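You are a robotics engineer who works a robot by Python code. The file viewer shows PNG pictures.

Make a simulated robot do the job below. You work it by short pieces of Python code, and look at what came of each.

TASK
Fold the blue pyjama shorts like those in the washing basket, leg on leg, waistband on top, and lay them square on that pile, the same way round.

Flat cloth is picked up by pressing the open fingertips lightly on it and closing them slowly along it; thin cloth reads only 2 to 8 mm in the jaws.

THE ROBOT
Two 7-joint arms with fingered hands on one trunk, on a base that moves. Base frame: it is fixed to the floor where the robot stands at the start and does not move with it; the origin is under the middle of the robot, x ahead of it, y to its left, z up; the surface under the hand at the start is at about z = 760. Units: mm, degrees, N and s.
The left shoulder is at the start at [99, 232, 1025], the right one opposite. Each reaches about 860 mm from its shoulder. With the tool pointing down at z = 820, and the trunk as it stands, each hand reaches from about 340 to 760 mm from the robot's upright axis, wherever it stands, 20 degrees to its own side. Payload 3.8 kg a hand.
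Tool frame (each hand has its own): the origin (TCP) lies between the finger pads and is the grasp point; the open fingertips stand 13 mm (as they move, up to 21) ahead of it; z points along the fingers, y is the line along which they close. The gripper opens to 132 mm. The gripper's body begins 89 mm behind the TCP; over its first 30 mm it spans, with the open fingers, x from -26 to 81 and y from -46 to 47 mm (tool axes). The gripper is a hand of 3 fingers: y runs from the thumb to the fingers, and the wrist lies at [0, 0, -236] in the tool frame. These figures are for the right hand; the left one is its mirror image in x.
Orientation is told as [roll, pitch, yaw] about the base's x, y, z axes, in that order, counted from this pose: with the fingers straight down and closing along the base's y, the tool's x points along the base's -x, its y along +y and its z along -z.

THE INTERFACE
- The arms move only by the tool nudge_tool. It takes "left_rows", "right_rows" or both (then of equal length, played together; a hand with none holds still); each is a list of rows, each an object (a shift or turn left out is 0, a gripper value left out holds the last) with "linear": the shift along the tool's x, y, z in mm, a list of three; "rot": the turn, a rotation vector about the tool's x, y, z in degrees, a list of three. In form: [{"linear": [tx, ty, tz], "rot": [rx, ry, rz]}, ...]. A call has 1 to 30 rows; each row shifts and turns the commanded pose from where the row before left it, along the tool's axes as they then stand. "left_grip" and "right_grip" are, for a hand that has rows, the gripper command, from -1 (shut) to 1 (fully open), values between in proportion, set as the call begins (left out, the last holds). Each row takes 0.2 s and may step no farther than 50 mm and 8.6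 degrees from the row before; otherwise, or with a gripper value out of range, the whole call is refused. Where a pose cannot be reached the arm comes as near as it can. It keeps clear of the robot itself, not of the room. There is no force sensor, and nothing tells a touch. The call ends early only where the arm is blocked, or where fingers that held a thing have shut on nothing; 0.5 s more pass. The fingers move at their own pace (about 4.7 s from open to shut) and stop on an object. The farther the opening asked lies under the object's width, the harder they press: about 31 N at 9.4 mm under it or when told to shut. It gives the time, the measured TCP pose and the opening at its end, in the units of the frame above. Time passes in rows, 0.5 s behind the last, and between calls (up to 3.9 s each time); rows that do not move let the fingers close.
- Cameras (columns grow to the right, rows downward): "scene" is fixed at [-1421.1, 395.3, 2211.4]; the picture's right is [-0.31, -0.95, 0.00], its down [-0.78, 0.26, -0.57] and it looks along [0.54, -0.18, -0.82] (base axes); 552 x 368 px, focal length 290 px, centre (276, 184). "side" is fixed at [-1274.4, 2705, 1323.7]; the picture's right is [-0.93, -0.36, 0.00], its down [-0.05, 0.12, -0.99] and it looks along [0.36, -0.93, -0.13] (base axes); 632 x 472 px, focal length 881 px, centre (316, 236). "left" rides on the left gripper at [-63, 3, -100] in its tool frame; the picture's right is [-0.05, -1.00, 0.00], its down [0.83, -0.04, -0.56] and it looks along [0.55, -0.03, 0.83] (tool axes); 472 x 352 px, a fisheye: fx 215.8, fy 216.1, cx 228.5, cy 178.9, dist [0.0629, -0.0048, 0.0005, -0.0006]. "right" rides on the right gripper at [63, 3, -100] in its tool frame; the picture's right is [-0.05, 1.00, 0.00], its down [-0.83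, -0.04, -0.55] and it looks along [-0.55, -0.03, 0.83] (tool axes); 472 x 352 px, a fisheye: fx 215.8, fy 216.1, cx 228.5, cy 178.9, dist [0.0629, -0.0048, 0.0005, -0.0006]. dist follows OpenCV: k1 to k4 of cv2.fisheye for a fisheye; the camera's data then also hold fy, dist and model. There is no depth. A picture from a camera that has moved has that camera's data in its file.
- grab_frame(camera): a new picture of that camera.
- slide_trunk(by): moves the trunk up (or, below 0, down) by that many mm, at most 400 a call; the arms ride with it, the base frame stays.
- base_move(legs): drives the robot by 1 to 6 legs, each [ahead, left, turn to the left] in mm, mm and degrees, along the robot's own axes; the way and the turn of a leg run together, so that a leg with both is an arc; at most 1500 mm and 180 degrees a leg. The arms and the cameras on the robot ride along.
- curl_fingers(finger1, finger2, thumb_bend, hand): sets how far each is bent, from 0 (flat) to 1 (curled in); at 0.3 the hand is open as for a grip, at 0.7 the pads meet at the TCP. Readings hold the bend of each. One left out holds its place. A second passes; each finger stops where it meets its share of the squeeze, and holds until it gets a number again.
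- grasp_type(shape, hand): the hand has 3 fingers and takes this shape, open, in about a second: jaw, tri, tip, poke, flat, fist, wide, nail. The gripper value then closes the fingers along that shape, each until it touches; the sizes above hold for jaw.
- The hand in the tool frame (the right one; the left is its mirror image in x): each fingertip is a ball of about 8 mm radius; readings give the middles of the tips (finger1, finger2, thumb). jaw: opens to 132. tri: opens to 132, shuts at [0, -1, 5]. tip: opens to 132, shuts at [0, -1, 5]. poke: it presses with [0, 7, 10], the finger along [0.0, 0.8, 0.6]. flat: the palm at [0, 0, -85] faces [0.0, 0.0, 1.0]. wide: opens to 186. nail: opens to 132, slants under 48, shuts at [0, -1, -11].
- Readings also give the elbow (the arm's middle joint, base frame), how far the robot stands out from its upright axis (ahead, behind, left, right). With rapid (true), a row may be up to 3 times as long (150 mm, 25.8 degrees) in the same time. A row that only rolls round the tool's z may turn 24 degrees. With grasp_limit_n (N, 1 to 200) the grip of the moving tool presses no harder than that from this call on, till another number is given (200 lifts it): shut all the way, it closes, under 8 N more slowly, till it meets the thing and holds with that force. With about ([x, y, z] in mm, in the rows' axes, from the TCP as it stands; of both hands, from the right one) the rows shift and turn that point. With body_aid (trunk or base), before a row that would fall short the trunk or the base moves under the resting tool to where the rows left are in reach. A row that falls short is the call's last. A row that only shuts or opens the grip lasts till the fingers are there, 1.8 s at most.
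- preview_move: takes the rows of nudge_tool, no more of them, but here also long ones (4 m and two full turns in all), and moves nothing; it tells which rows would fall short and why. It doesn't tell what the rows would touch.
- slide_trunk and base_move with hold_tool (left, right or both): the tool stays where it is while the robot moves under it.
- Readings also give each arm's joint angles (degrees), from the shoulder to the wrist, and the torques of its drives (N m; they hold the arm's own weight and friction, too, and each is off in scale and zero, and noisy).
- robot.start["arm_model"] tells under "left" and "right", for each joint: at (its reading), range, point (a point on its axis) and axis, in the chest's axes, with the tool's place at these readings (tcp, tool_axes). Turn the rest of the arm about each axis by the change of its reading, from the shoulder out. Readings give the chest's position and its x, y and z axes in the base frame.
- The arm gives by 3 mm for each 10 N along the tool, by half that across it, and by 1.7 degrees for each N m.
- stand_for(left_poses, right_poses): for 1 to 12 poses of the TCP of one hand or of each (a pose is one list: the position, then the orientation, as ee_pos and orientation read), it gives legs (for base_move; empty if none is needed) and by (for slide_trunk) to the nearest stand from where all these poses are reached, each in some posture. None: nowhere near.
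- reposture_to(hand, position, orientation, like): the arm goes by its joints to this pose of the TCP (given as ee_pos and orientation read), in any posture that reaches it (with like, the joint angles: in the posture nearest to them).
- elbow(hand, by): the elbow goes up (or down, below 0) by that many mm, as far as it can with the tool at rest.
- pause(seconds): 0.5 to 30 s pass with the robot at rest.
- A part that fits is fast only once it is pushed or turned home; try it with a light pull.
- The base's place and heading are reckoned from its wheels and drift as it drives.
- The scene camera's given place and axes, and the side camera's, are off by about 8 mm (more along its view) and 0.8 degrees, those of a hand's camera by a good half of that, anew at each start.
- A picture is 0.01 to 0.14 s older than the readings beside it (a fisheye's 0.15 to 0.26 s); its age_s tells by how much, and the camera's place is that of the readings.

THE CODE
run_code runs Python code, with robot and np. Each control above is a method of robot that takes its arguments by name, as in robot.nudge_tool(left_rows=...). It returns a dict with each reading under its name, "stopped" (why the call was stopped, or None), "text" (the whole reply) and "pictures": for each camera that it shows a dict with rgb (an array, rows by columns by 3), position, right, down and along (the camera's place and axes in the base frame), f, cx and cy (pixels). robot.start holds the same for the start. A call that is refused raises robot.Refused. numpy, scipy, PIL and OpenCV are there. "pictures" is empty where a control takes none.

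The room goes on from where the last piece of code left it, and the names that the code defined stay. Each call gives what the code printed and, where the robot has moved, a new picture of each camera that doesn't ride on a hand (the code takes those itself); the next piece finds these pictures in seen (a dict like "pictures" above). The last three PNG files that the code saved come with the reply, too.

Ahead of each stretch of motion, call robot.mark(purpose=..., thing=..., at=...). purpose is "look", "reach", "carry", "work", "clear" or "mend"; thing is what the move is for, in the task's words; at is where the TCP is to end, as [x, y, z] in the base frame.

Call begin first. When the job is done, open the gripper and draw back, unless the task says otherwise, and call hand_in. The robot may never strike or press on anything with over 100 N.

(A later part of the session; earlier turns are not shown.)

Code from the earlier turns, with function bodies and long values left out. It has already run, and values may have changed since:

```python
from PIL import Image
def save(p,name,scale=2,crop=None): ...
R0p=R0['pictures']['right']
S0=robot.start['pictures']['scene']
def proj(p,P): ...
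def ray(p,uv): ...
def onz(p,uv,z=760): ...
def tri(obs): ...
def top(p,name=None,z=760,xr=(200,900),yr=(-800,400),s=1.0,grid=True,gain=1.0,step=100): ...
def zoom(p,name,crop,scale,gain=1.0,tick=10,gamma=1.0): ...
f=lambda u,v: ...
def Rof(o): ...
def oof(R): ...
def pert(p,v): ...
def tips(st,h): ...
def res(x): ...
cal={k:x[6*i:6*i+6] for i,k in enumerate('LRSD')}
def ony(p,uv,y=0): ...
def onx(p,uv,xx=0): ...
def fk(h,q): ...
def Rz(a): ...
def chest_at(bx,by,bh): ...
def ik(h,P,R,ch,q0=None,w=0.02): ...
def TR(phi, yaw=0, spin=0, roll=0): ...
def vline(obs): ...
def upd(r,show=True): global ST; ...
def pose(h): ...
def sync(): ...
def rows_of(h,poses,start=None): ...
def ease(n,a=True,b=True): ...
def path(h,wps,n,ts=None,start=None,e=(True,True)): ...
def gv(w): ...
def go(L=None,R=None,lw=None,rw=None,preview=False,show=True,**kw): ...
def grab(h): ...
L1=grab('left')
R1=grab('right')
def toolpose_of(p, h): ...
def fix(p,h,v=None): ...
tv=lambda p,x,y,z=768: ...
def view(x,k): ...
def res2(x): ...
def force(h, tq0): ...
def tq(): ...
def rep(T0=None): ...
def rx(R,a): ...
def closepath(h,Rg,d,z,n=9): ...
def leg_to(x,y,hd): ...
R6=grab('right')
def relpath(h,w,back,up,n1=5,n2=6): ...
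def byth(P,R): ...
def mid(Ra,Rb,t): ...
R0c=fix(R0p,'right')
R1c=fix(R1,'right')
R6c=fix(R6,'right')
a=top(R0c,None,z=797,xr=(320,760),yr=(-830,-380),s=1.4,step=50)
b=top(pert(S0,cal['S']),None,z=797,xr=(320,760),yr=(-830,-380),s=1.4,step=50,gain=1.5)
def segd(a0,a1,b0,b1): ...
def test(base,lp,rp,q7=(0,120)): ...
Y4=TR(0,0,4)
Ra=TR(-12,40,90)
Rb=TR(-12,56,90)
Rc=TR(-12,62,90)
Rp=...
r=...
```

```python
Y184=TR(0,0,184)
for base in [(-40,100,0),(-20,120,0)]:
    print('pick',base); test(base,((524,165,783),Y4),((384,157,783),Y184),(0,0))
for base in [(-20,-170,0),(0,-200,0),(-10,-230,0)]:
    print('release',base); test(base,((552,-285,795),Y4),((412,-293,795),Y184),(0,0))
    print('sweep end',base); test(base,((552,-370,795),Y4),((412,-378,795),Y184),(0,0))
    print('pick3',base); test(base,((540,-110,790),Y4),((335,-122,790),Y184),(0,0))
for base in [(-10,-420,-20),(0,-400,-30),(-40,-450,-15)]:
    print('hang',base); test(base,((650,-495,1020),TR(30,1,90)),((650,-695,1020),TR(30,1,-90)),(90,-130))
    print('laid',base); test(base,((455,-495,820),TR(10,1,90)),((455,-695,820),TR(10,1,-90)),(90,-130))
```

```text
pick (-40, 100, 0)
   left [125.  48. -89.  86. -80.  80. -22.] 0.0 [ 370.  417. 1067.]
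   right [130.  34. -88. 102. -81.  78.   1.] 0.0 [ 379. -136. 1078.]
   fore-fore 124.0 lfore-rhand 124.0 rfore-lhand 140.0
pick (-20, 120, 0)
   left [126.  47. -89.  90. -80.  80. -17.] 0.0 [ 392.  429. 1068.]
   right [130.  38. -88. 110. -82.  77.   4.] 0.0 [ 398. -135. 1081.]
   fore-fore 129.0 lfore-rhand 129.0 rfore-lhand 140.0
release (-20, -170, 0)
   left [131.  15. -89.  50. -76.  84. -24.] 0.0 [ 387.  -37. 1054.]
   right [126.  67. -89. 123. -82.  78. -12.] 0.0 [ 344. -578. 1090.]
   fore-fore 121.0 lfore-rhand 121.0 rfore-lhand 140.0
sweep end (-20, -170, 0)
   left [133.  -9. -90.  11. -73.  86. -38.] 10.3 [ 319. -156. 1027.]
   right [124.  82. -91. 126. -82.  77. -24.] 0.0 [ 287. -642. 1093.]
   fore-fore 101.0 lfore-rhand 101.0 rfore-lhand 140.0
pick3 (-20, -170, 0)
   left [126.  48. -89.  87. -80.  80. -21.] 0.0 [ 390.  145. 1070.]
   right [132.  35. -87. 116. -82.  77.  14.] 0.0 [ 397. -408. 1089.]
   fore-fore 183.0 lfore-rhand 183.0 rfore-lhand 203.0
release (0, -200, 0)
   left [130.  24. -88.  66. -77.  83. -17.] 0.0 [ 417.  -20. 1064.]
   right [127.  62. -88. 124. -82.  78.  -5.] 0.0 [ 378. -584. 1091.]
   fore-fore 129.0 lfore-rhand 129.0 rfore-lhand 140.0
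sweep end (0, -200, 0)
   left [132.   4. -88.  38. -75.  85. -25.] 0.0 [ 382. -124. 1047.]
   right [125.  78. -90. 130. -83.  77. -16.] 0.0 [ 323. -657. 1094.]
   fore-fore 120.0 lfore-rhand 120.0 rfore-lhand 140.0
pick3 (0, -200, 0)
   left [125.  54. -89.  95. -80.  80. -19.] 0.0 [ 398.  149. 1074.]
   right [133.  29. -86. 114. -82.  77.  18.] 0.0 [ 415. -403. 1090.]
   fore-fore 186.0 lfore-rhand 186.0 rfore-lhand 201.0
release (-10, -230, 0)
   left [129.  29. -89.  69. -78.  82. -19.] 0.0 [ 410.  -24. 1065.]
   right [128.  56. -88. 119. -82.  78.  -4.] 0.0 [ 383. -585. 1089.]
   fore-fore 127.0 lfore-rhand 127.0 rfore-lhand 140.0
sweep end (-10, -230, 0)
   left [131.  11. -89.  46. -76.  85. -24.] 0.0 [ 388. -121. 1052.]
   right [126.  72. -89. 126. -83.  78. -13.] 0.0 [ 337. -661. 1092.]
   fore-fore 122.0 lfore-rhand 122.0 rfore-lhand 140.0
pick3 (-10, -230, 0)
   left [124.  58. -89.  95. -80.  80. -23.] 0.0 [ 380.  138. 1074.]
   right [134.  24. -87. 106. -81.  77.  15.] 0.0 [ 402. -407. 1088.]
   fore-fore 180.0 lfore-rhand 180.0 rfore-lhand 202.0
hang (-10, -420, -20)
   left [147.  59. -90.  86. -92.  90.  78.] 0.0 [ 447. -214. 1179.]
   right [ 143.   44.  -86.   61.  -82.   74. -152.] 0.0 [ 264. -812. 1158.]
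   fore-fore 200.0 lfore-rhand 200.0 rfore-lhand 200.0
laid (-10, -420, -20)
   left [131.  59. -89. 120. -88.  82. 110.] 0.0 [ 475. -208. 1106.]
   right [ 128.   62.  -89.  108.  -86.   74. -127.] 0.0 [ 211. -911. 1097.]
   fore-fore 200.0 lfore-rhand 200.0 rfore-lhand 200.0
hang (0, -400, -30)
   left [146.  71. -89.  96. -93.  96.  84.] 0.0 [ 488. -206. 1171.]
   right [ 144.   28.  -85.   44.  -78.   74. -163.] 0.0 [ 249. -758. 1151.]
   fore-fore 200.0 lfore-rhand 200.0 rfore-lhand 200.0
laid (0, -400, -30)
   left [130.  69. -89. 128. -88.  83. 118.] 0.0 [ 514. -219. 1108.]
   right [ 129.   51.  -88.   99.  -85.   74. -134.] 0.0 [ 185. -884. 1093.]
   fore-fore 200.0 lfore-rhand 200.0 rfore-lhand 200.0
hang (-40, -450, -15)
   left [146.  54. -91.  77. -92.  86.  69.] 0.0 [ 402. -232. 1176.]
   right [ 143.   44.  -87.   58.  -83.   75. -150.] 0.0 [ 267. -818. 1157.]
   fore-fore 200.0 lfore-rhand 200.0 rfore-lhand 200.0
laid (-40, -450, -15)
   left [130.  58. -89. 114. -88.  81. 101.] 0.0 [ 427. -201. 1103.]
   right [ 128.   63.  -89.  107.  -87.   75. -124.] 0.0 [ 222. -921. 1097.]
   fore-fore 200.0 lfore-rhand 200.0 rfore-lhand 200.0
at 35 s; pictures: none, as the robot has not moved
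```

```python
robot.mark(purpose='reach',thing='blue pyjama shorts (waistband)',at=[523,163,785])
r=upd(robot.base_move(legs=[leg_to(-25,105,0)])); sync()
Lp=path('left',[((470,150,848),TR(-4,0,50)),((524,163,832),Y4)],16,ts=(0.5,1))
Rp=path('right',[((350,-70,860),TR(-3,80,90)),((381,153,832),TR(0,0,184))],16,ts=(0.5,1))
r=go(Lp,Rp,preview=True)
if 'every row is in reach' in r['text']:
    r=go(Lp,Rp,lw=52,rw=52); rep()
    L12=grab('left'); R12=grab('right'); save(L12,'l.png',2); save(R12,'r.png',2)
    a=top(fix(L12,'left'),None,z=770,xr=(280,620),yr=(20,280),s=2.2,step=50); b=top(fix(R12,'right'),None,z=770,xr=(280,620),yr=(20,280),s=2.2,step=50)
    Image.fromarray(np.hstack([a,b])).save('t.png')
```

```text
t 36.7 stopped None
  left [386.5, 126.0, 825.1] [12.1, 0.0, 100.2] w 69.3 q [130.7, 50.1, -87.1, 107.9, -65.7, 79.9, 92.3] tq [16.45, 2.38, 7.11, -1.27, 0.28, 0.13, 0.11]
  right [364.5, -312.0, 835.1] [12.0, 0.0, 152.1] w 70.2 q [122.0, 110.1, -89.3, 124.5, -82.1, 93.3, -21.6] tq [4.65, 0.48, 4.66, -1.31, -0.27, 0.08, -0.03]
  base [-24.5, 103.4, 0.3] chest [29.3, 102.0, 1013.1]
left_rows max 13.3 8.4
right_rows max 38.6 3.3
every row is in reach
left fingertips at the last pose, as now bent (base frame): [[532.0, 207.0, 828.0], [508.0, 204.0, 828.0], [526.0, 120.0, 829.0]]
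right fingertips at the last pose, as now bent (base frame): [[396.0, 111.0, 826.0], [372.0, 109.0, 827.0], [378.0, 197.0, 828.0]]
t 40.9 stopped None
  left [523.1, 163.4, 832.5] [0.0, 0.0, 4.1] w 51.9 q [125.4, 49.3, -80.8, 89.5, -80.3, 88.1, -18.7] tq [17.62, 3.4, 7.34, -0.77, -0.03, 0.05, 0.03]
  right [381.1, 153.5, 832.2] [0.1, -0.1, -175.9] w 51.6 q [132.6, 37.0, -82.4, 106.5, -77.5, 83.3, 3.5] tq [13.6, 3.63, 5.32, -0.97, -0.21, -0.14, -0.02]
  base [-24.1, 103.4, 0.3] chest [29.2, 102.1, 1013.1]
left err [-0.9  0.4  0.5] F None tips [[-11.9, 32.3, 5.2], [12.4, 33.7, 4.4], [0.4, -33.4, 4.3]] [0.55, 0.54, 0.54] w 51.9
right err [0.1 0.5 0.2] F None tips [[12.3, 33.2, 4.7], [-11.4, 33.4, 5.2], [-0.3, -35.0, 3.5]] [0.55, 0.54, 0.54] w 51.6
at 41 s; pictures: scene, side, l.png, r.png, t.png
```

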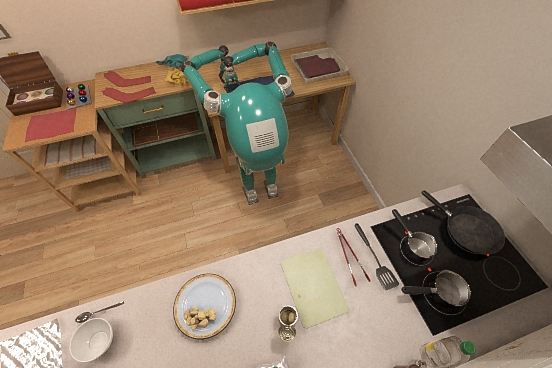

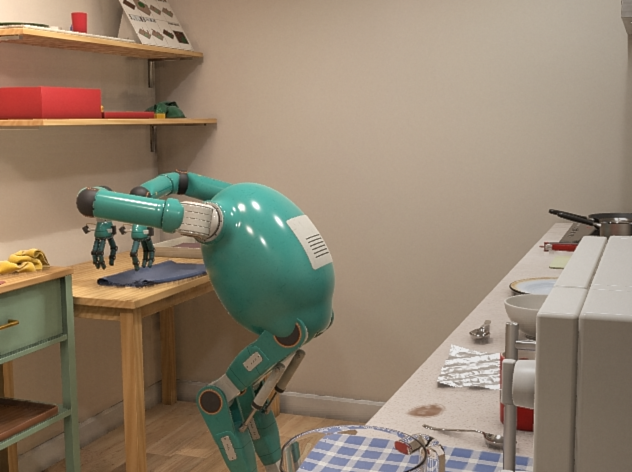

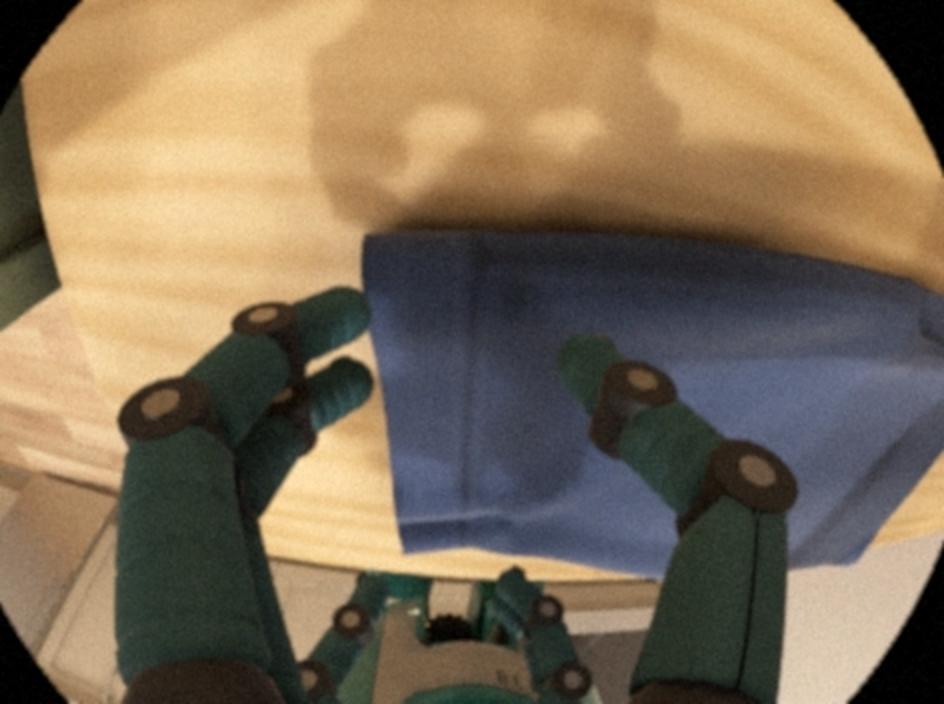

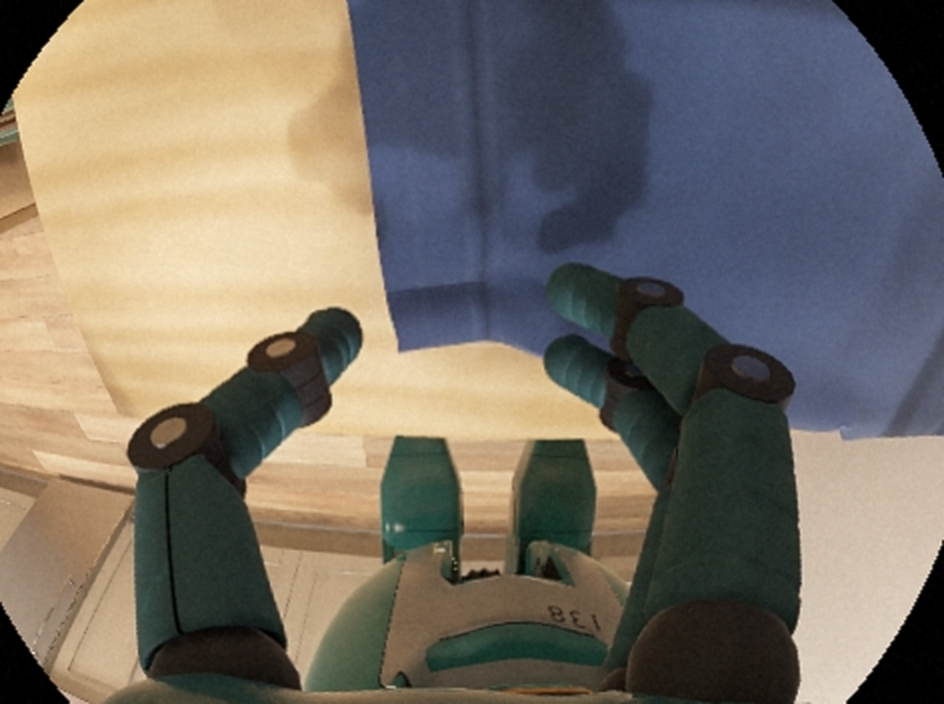

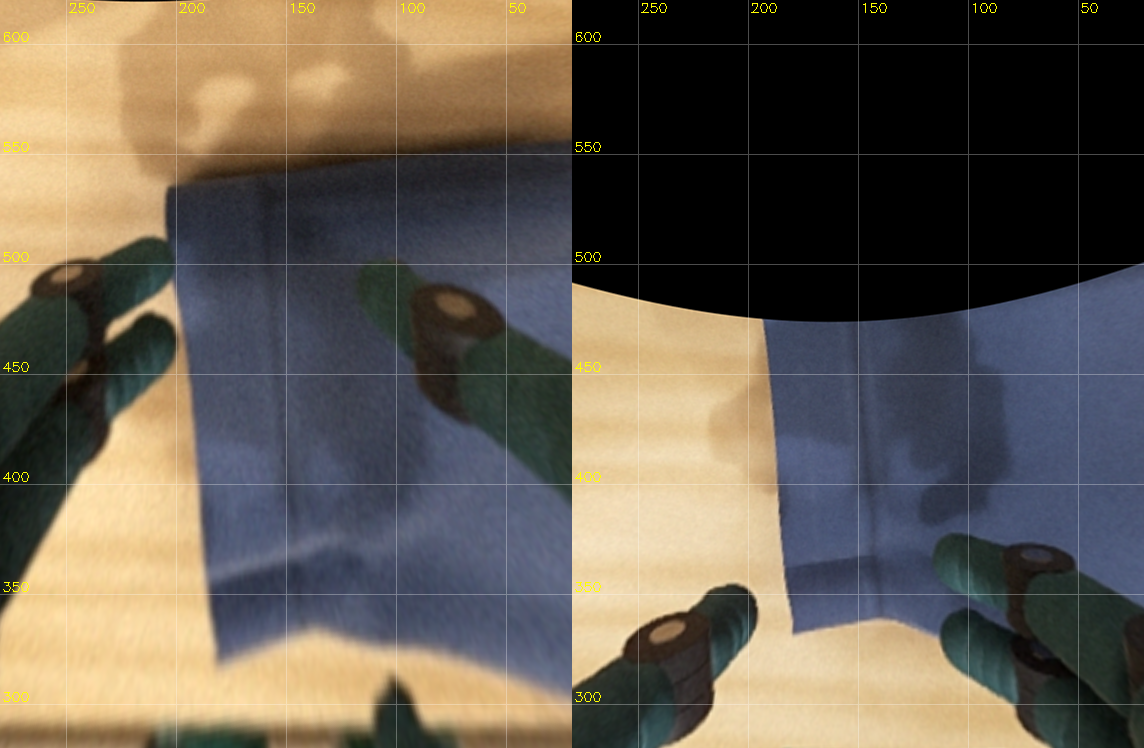

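```python
RLg=rx(TR(0,0,5),0.5); RRg=rx(TR(0,0,185),-2.5)
r=go(path('left',[((511,164,792),RLg)],4),path('right',[((379,148,792),RRg)],4),show=False); T0=tq()
r=go(path('left',[((511,164,777),RLg)],4),path('right',[((379,148,777),RRg)],4)); rep(T0)
L13=grab('left'); R13=grab('right'); save(L13,'l.png',2); save(R13,'r.png',2)
zoom(grab('side'),'z2.png',(70,220,190,305),9,gamma=0.7)
```

```text
t 43.5 stopped None
  left [510.3, 163.9, 778.3] [-0.5, 0.1, 5.1] w 51.9 q [120.3, 49.4, -82.5, 93.7, -84.6, 83.0, -14.8] tq [16.52, 3.2, 6.1, -0.37, 0.07, 0.08, 0.02]
  right [379.1, 148.5, 778.7] [2.5, 0.0, -175.1] w 51.9 q [128.5, 34.4, -86.6, 106.8, -83.2, 81.2, 4.6] tq [12.25, 2.94, 4.31, -0.08, -0.16, -0.19, -0.03]
  base [-24.1, 103.4, 0.3] chest [29.0, 102.0, 1013.1]
left err [-0.7 -0.1  1.3] F [ 0.57 -0.8   2.01] tips [[-11.9, 32.3, 5.2], [12.4, 33.7, 4.4], [0.4, -33.4, 4.3]] [0.55, 0.54, 0.54] w 51.9
right err [0.1 0.5 1.7] F [0.85 0.17 3.6 ] tips [[11.7, 34.1, 5.2], [-11.4, 33.4, 5.2], [-0.3, -35.0, 3.5]] [0.55, 0.54, 0.54] w 51.9
at 44 s; pictures: scene, side, l.png, r.png, z2.png
```

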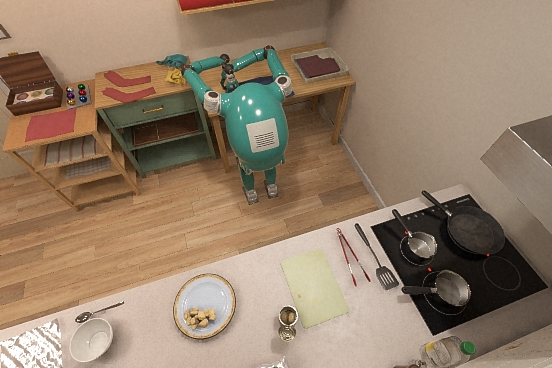

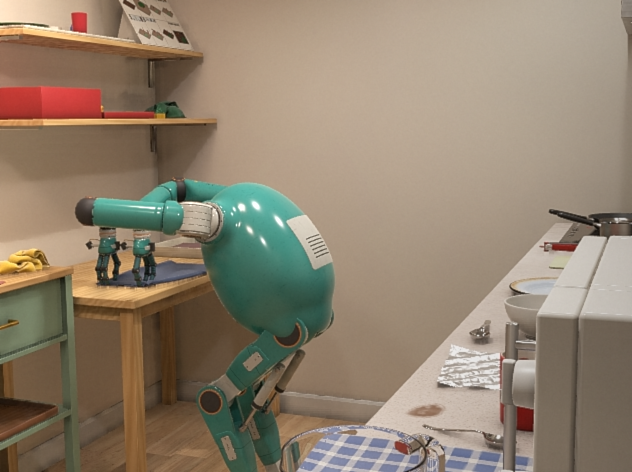

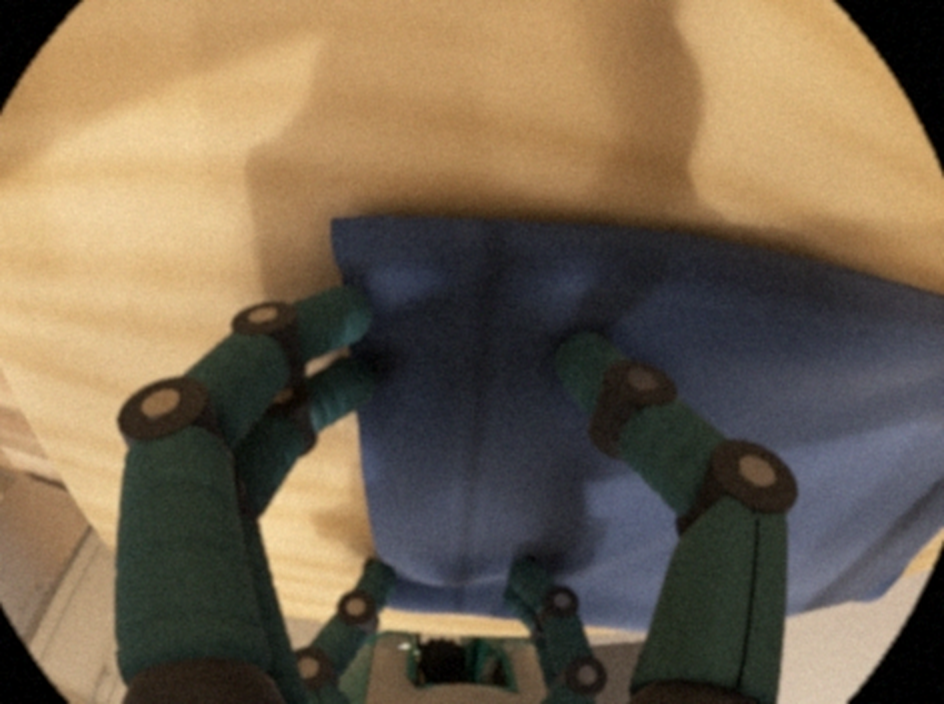

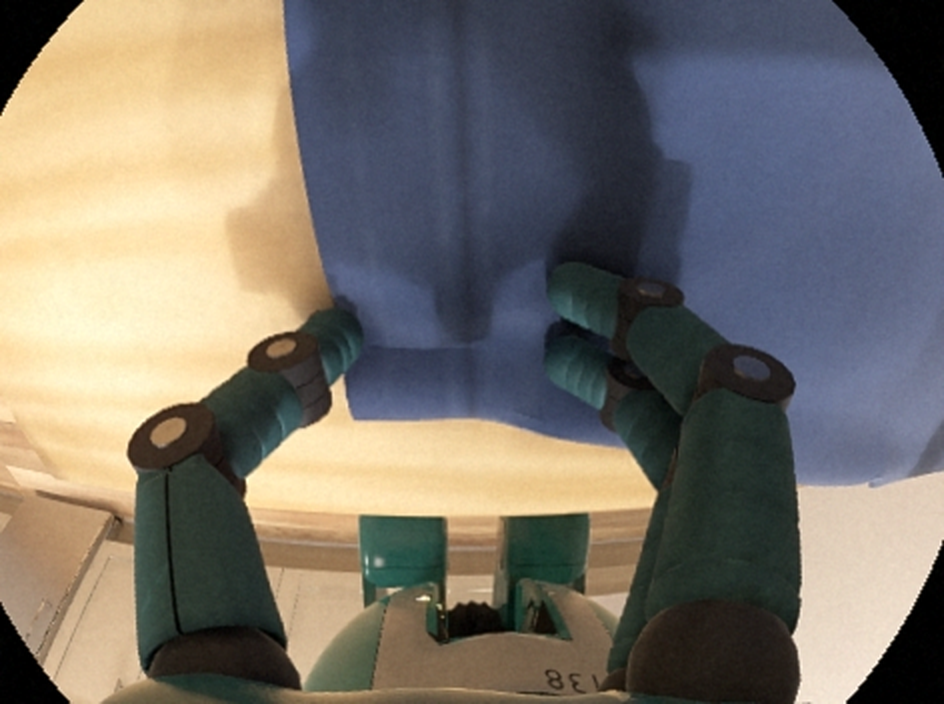

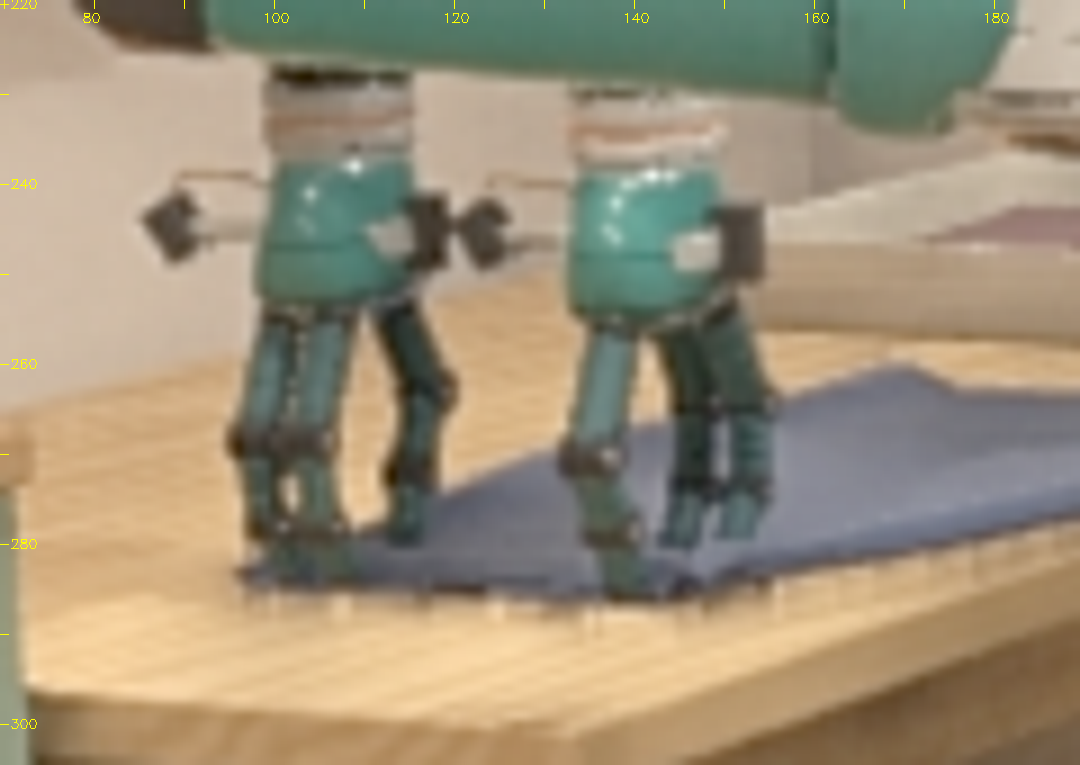

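```python
r=go(closepath('left',RLg,-22,774,n=10),closepath('right',RRg,22,774,n=10),lw=0,rw=0); rep(T0)
L14=grab('left'); R14=grab('right'); save(L14,'l.png',2); save(R14,'r.png',2)
zoom(grab('side'),'z2.png',(70,220,190,305),9,gamma=0.7)
```

```text
t 46.0 stopped None
  left [511.2, 142.4, 779.0] [-0.5, 0.1, 5.2] w 12.2 q [120.7, 45.8, -82.5, 91.0, -84.8, 83.2, -13.8] tq [15.37, 2.77, 4.91, 0.56, -0.03, -0.34, 0.07]
  right [381.3, 126.7, 778.6] [2.6, 0.1, -175.2] w 16.8 q [128.2, 38.1, -87.5, 109.9, -83.5, 80.5, 4.0] tq [9.95, 1.7, 2.57, -0.37, -0.24, -0.6, -0.05]
  base [-24.1, 103.4, 0.3] chest [28.1, 101.9, 1014.6]
left err [-1.72  0.32  5.  ] F [ 1.42 -0.57  4.68] tips [[-11.0, 14.4, 5.7], [12.8, 16.3, 6.4], [0.4, -16.4, 4.0]] [0.66, 0.65, 0.66] w 12.2
right err [0.38 0.62 4.6 ] F [ 0.07 -1.98 11.35] tips [[12.0, 12.1, 6.4], [-12.0, 11.7, 5.6], [0.0, -24.8, 5.5]] [0.68, 0.68, 0.61] w 16.8
at 47 s; pictures: scene, side, l.png, r.png, z2.png
```

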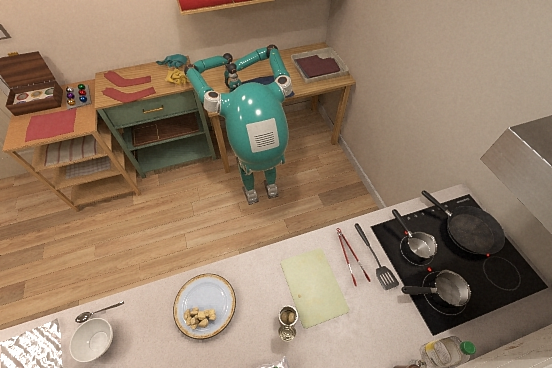

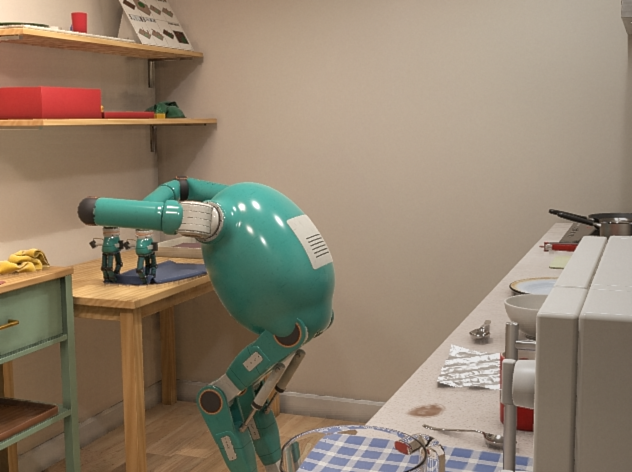

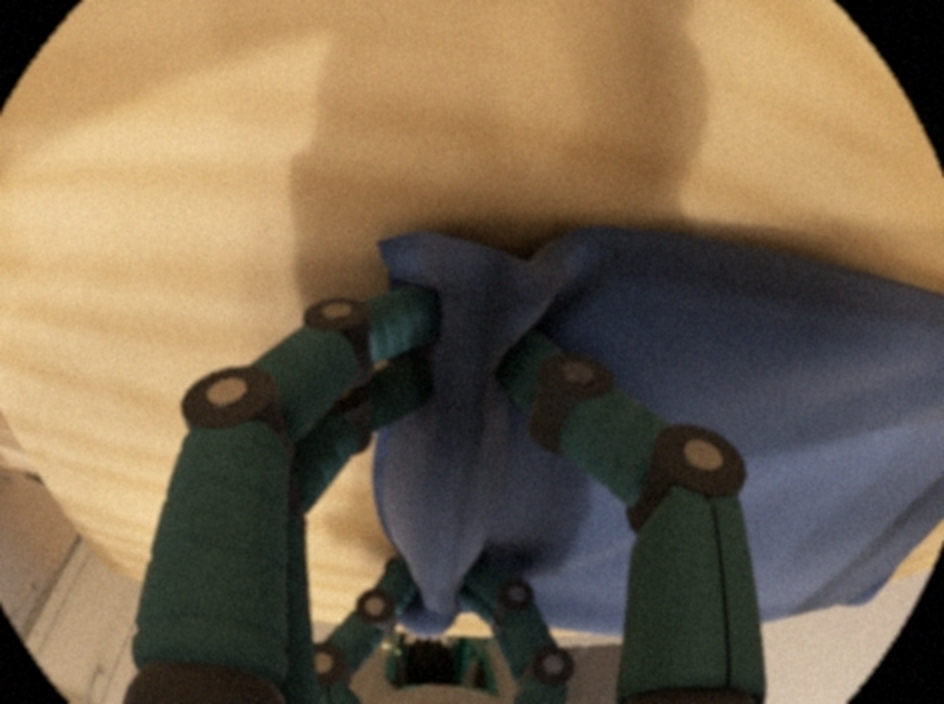

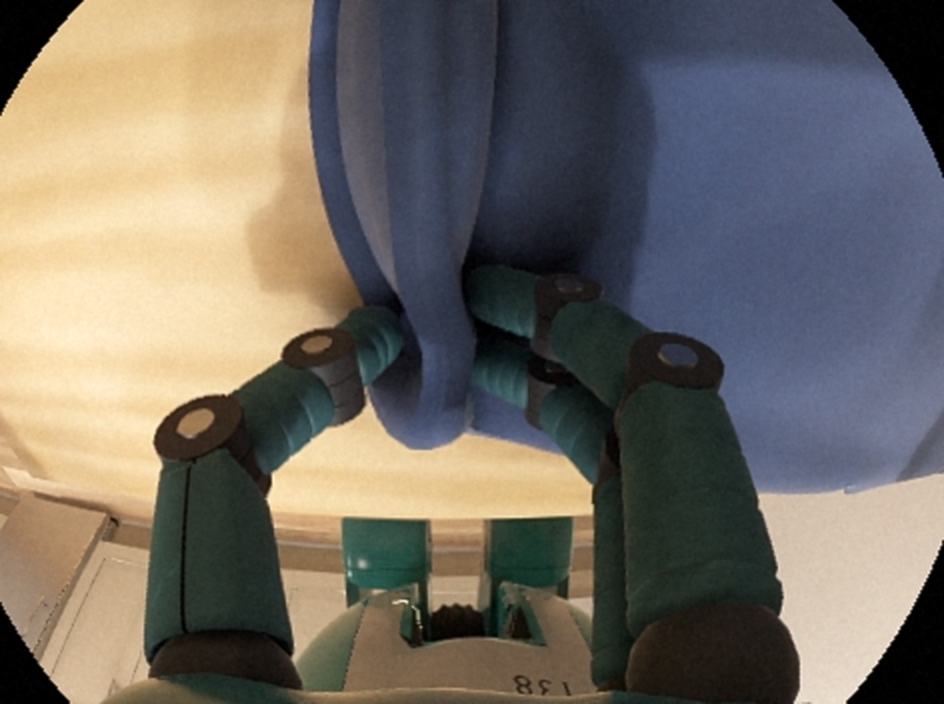

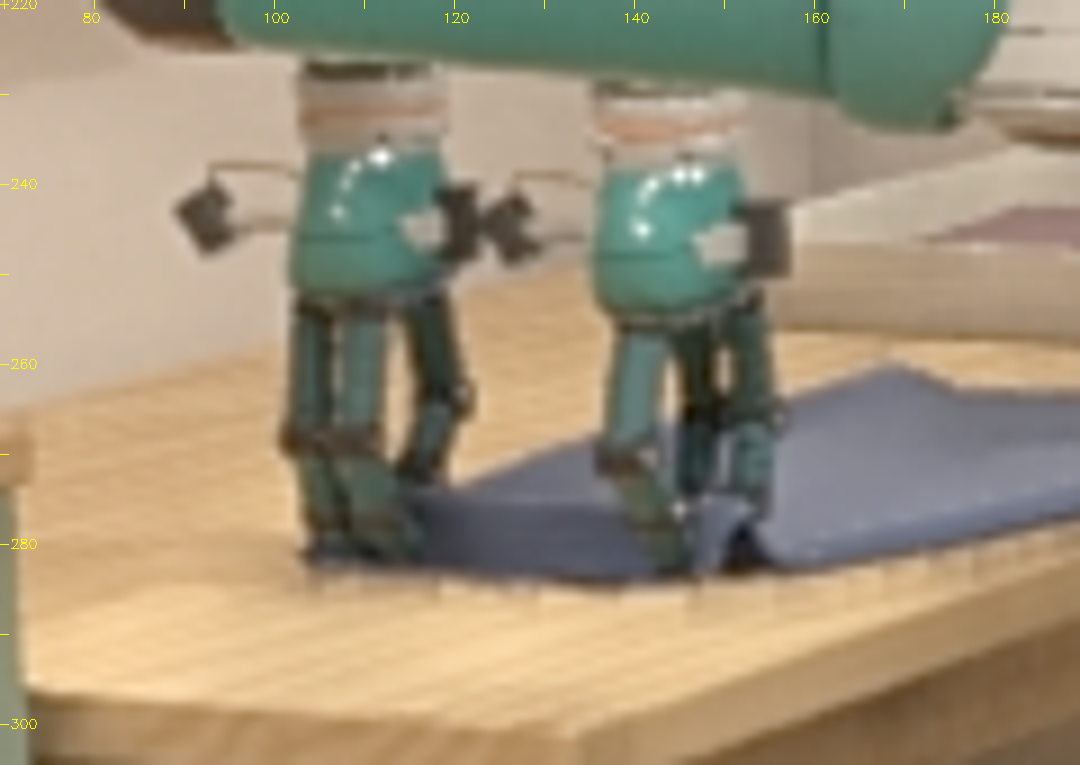

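```python
RLv=TR(0,0,5.5); RRv=TR(0,0,185.5)
Lp=path('left',[((513,133,805),RLv),((517,103,855),RLv),((522,50,930),RLv)],11,ts=(0.25,0.58,1))
Rp=path('right',[((381,119,805),RRv),((384,90,855),RRv),((389,37,930),RRv)],11,ts=(0.25,0.58,1))
r=go(Lp,Rp,preview=True)
if 'every row is in reach' in r['text']:
    robot.mark(purpose='work',thing='blue pyjama shorts (fold waistband on top)',at=[553,-272,800])
    r=go(Lp,Rp)
    L15=grab('left'); R15=grab('right'); save(L15,'l.png',2); save(R15,'r.png',2)
    zoom(grab('side'),'z2.png',(80,200,230,305),8,gamma=0.7)
```

```text
left_rows max 23.4 0.3
right_rows max 23.3 1.0
every row is in reach
left fingertips at the last pose, as now bent (base frame): [[532.0, 62.0, 926.0], [508.0, 61.0, 927.0], [522.0, 39.0, 929.0]]
right fingertips at the last pose, as now bent (base frame): [[401.0, 32.0, 926.0], [378.0, 29.0, 926.0], [387.0, 52.0, 929.0]]
t 49.2 stopped None
  left [519.6, 50.1, 930.1] [0.1, 0.3, 5.5] w 11.0 q [136.7, 30.7, -76.1, 67.6, -75.4, 98.5, -16.6] tq [19.24, 5.18, 6.28, -1.8, -0.68, -0.17, 0.06]
  right [389.7, 36.3, 930.4] [0.0, 0.2, -174.8] w 13.0 q [137.6, 59.7, -75.9, 115.6, -66.2, 92.1, -7.7] tq [12.11, 1.02, 5.08, -1.57, 0.48, -0.1, -0.08]
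  base [-24.1, 103.4, 0.3] chest [29.3, 102.0, 1013.2]
at 50 s; pictures: scene, side, l.png, r.png, z2.png
```

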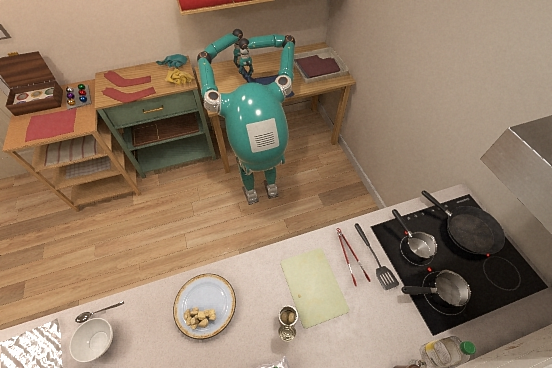

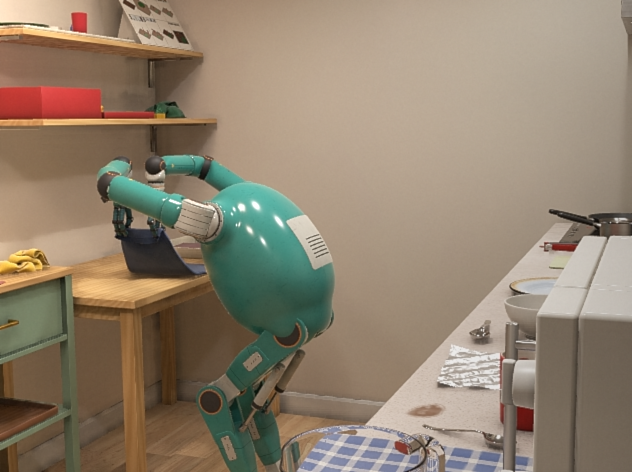

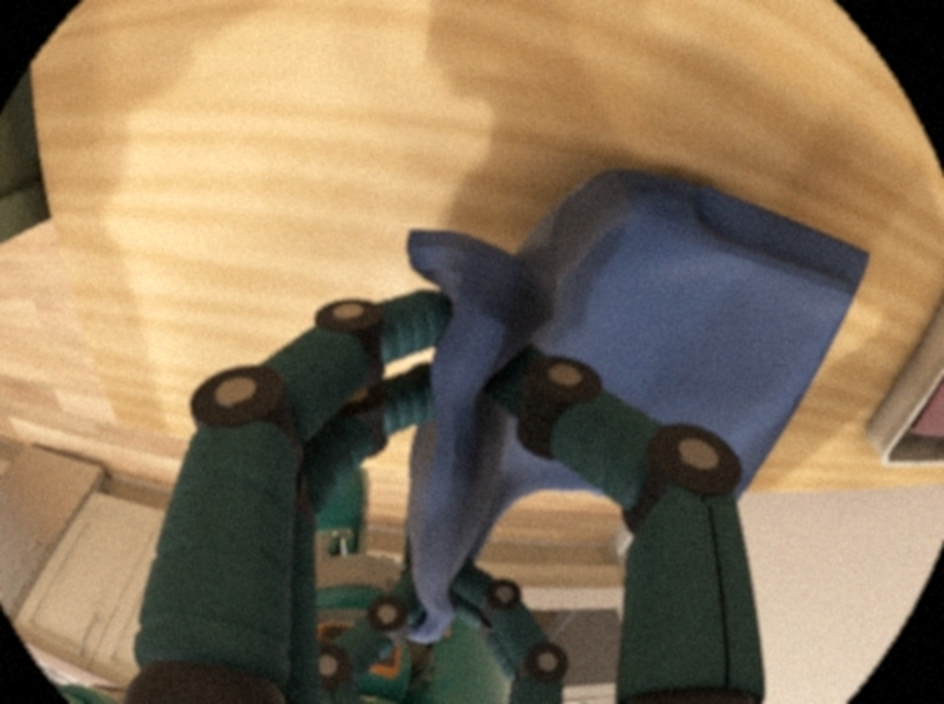

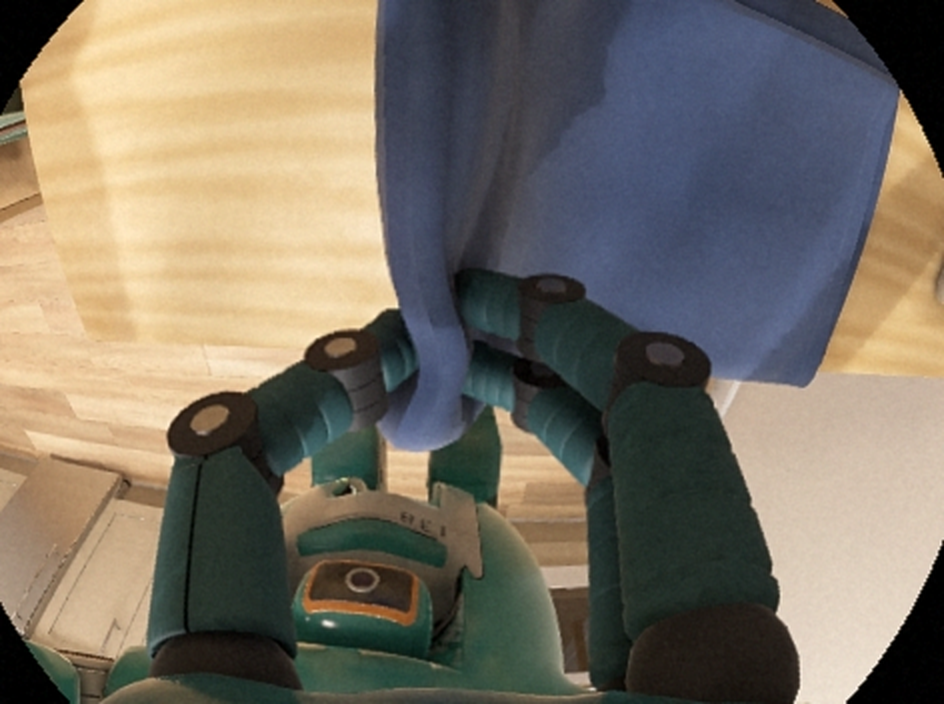

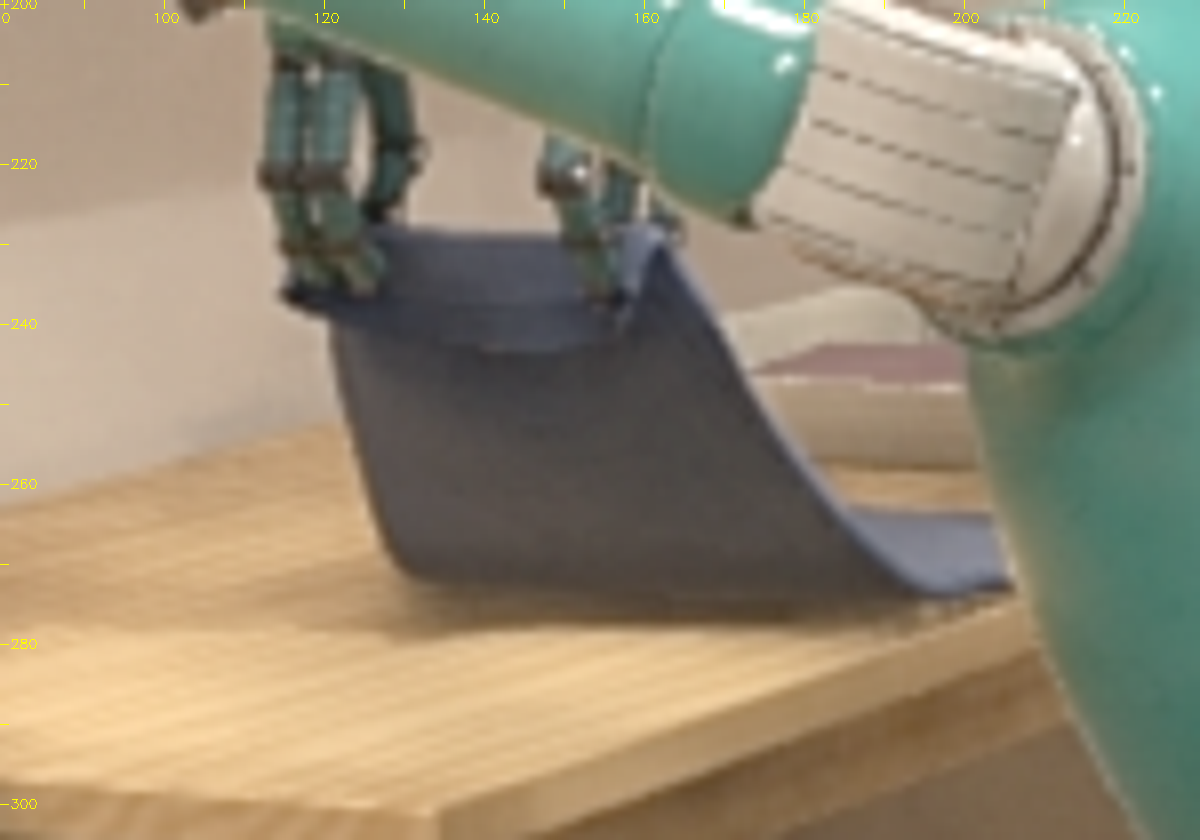

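```python
top(fix(L15,'left'),'t0.png',z=768,xr=(230,650),yr=(-440,60),s=1.8,step=50)
r=upd(robot.base_move(legs=[leg_to(0,-155,0.3)])); sync()
L16=grab('left'); R16=grab('right'); save(L16,'l.png',2)
a=top(fix(L16,'left'),None,z=770,xr=(230,650),yr=(-400,-20),s=1.6,step=50); b=top(fix(R16,'right'),None,z=770,xr=(230,650),yr=(-400,-20),s=1.6,step=50)
Image.fromarray(np.hstack([a,b])).save('t.png')
```

```text
t 52.6 stopped None
  left [542.7, -209.9, 930.6] [0.1, 0.2, 5.2] w 11.0 q [136.7, 30.7, -76.1, 67.7, -75.4, 98.5, -16.5] tq [19.39, 4.9, 5.67, -1.59, -0.65, -0.3, 0.03]
  right [412.7, -223.3, 930.3] [0.0, 0.2, -175.1] w 13.0 q [137.6, 59.7, -75.9, 115.6, -66.2, 92.2, -7.7] tq [12.09, 0.9, 4.95, -1.47, 0.41, -0.09, -0.04]
  base [0.8, -159.1, -0.2] chest [52.6, -155.7, 1013.0]
at 53 s; pictures: scene, side, t0.png, l.png, t.png
```

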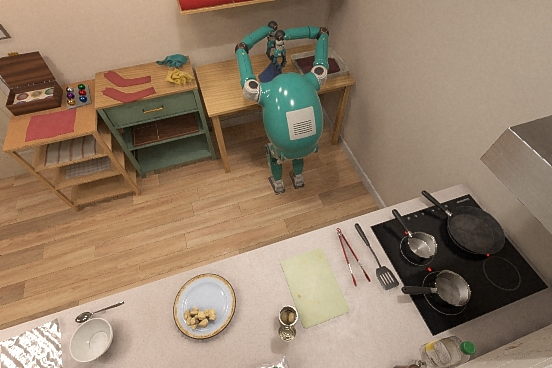

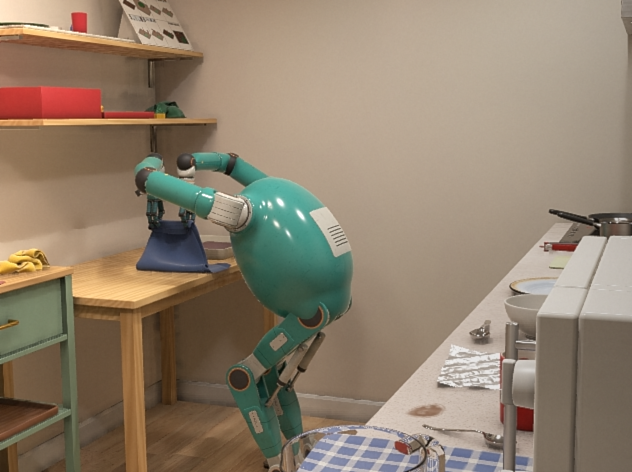

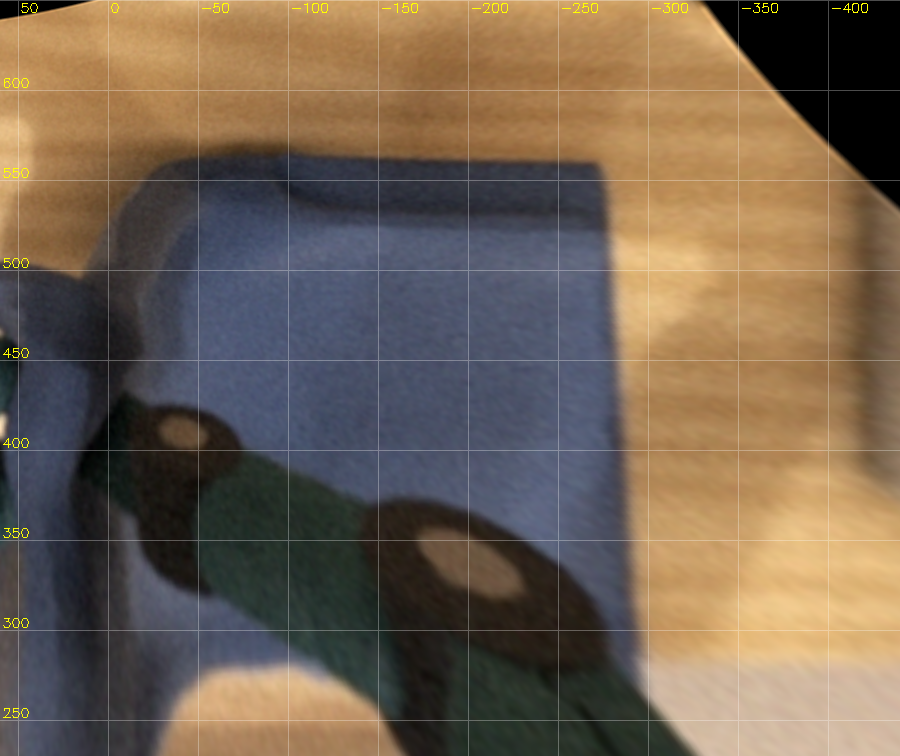

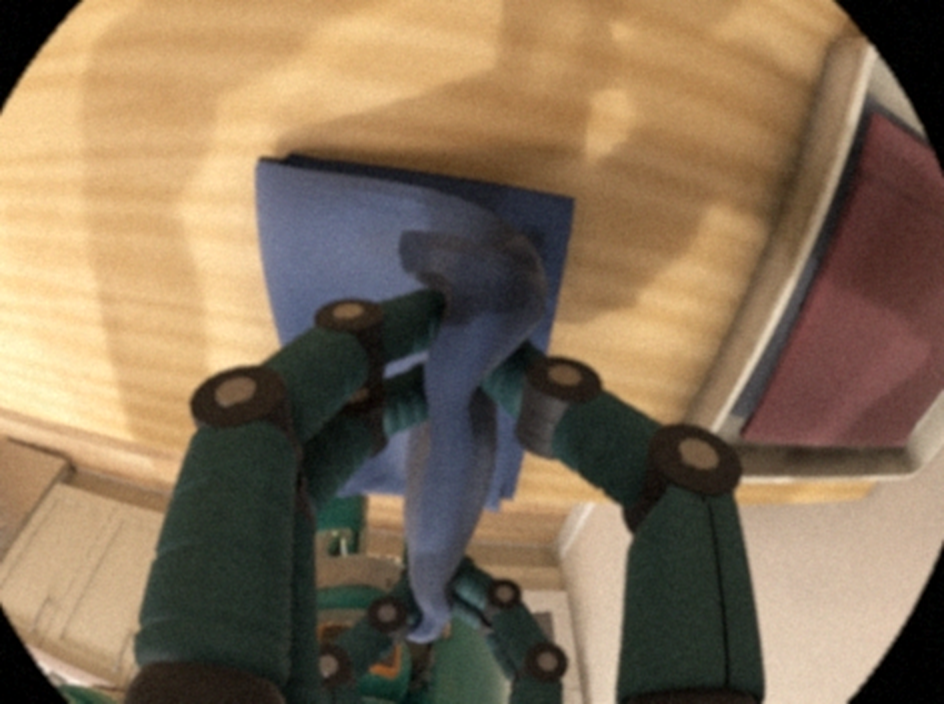

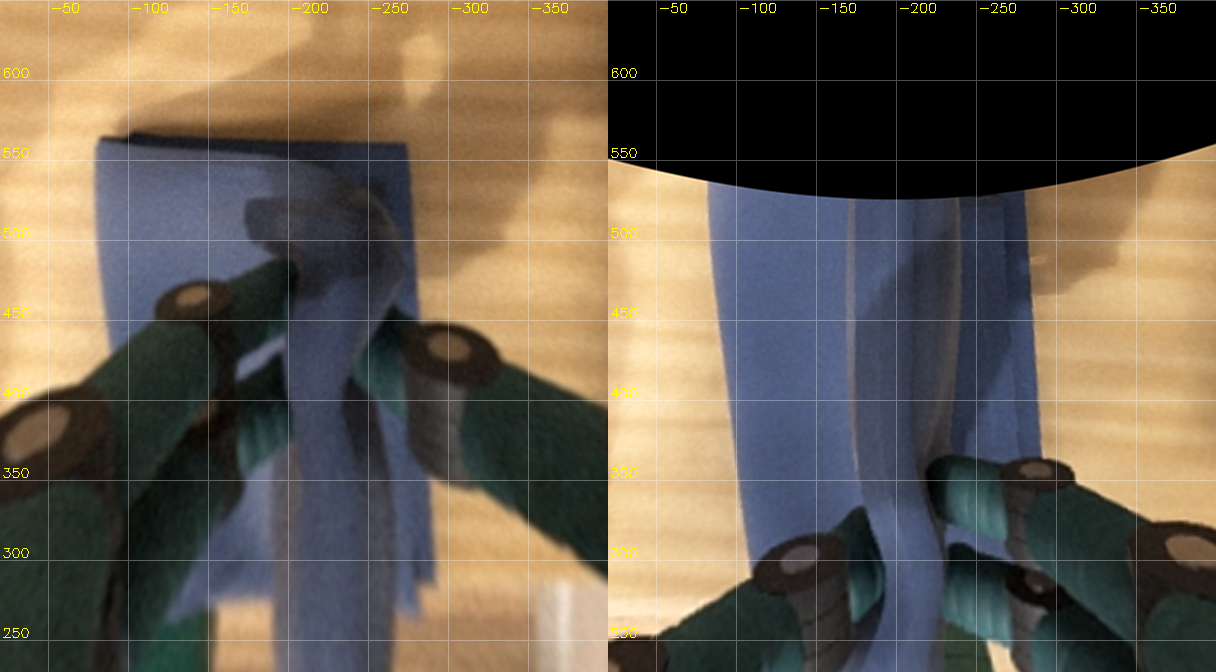

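```python
Lp=path('left',[((546,-232,875),RLv),((551,-270,804),RLv)],10,ts=(0.42,1))
Rp=path('right',[((414,-244,875),RRv),((418,-280,804),RRv)],10,ts=(0.42,1))
r=go(Lp,Rp,preview=True)
if 'every row is in reach' in r['text']:
    r=go(Lp,Rp)
    L17=grab('left'); R17=grab('right'); save(L17,'l.png',2); save(R17,'r.png',2)
    a=top(fix(L17,'left'),None,z=778,xr=(230,650),yr=(-400,-20),s=1.6,step=50); b=top(fix(R17,'right'),None,z=778,xr=(230,650),yr=(-400,-20),s=1.6,step=50)
    Image.fromarray(np.hstack([a,b])).save('t.png')
    D17=grab('side')
```

```text
left_rows max 18.4 0.1
right_rows max 18.2 0.2
every row is in reach
left fingertips at the last pose, as now bent (base frame): [[562.0, -259.0, 799.0], [539.0, -261.0, 800.0], [553.0, -282.0, 802.0]]
right fingertips at the last pose, as now bent (base frame): [[431.0, -285.0, 800.0], [407.0, -287.0, 801.0], [417.0, -266.0, 802.0]]
t 55.0 stopped None
  left [549.7, -271.5, 804.0] [0.1, 0.1, 5.2] w 11.0 q [128.1, 17.9, -81.1, 58.5, -82.5, 88.0, -16.9] tq [19.27, 5.1, 5.32, -2.2, -0.73, -0.43, -0.01]
  right [418.8, -281.4, 804.2] [0.2, 0.2, -174.7] w 13.0 q [122.9, 67.5, -83.0, 125.6, -82.6, 81.7, -10.7] tq [10.36, 1.94, 4.3, 0.22, 0.45, -0.26, -0.11]
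  base [0.9, -159.5, -0.2] chest [52.5, -156.6, 1013.2]
at 55 s; pictures: scene, side, l.png, r.png, t.png
```

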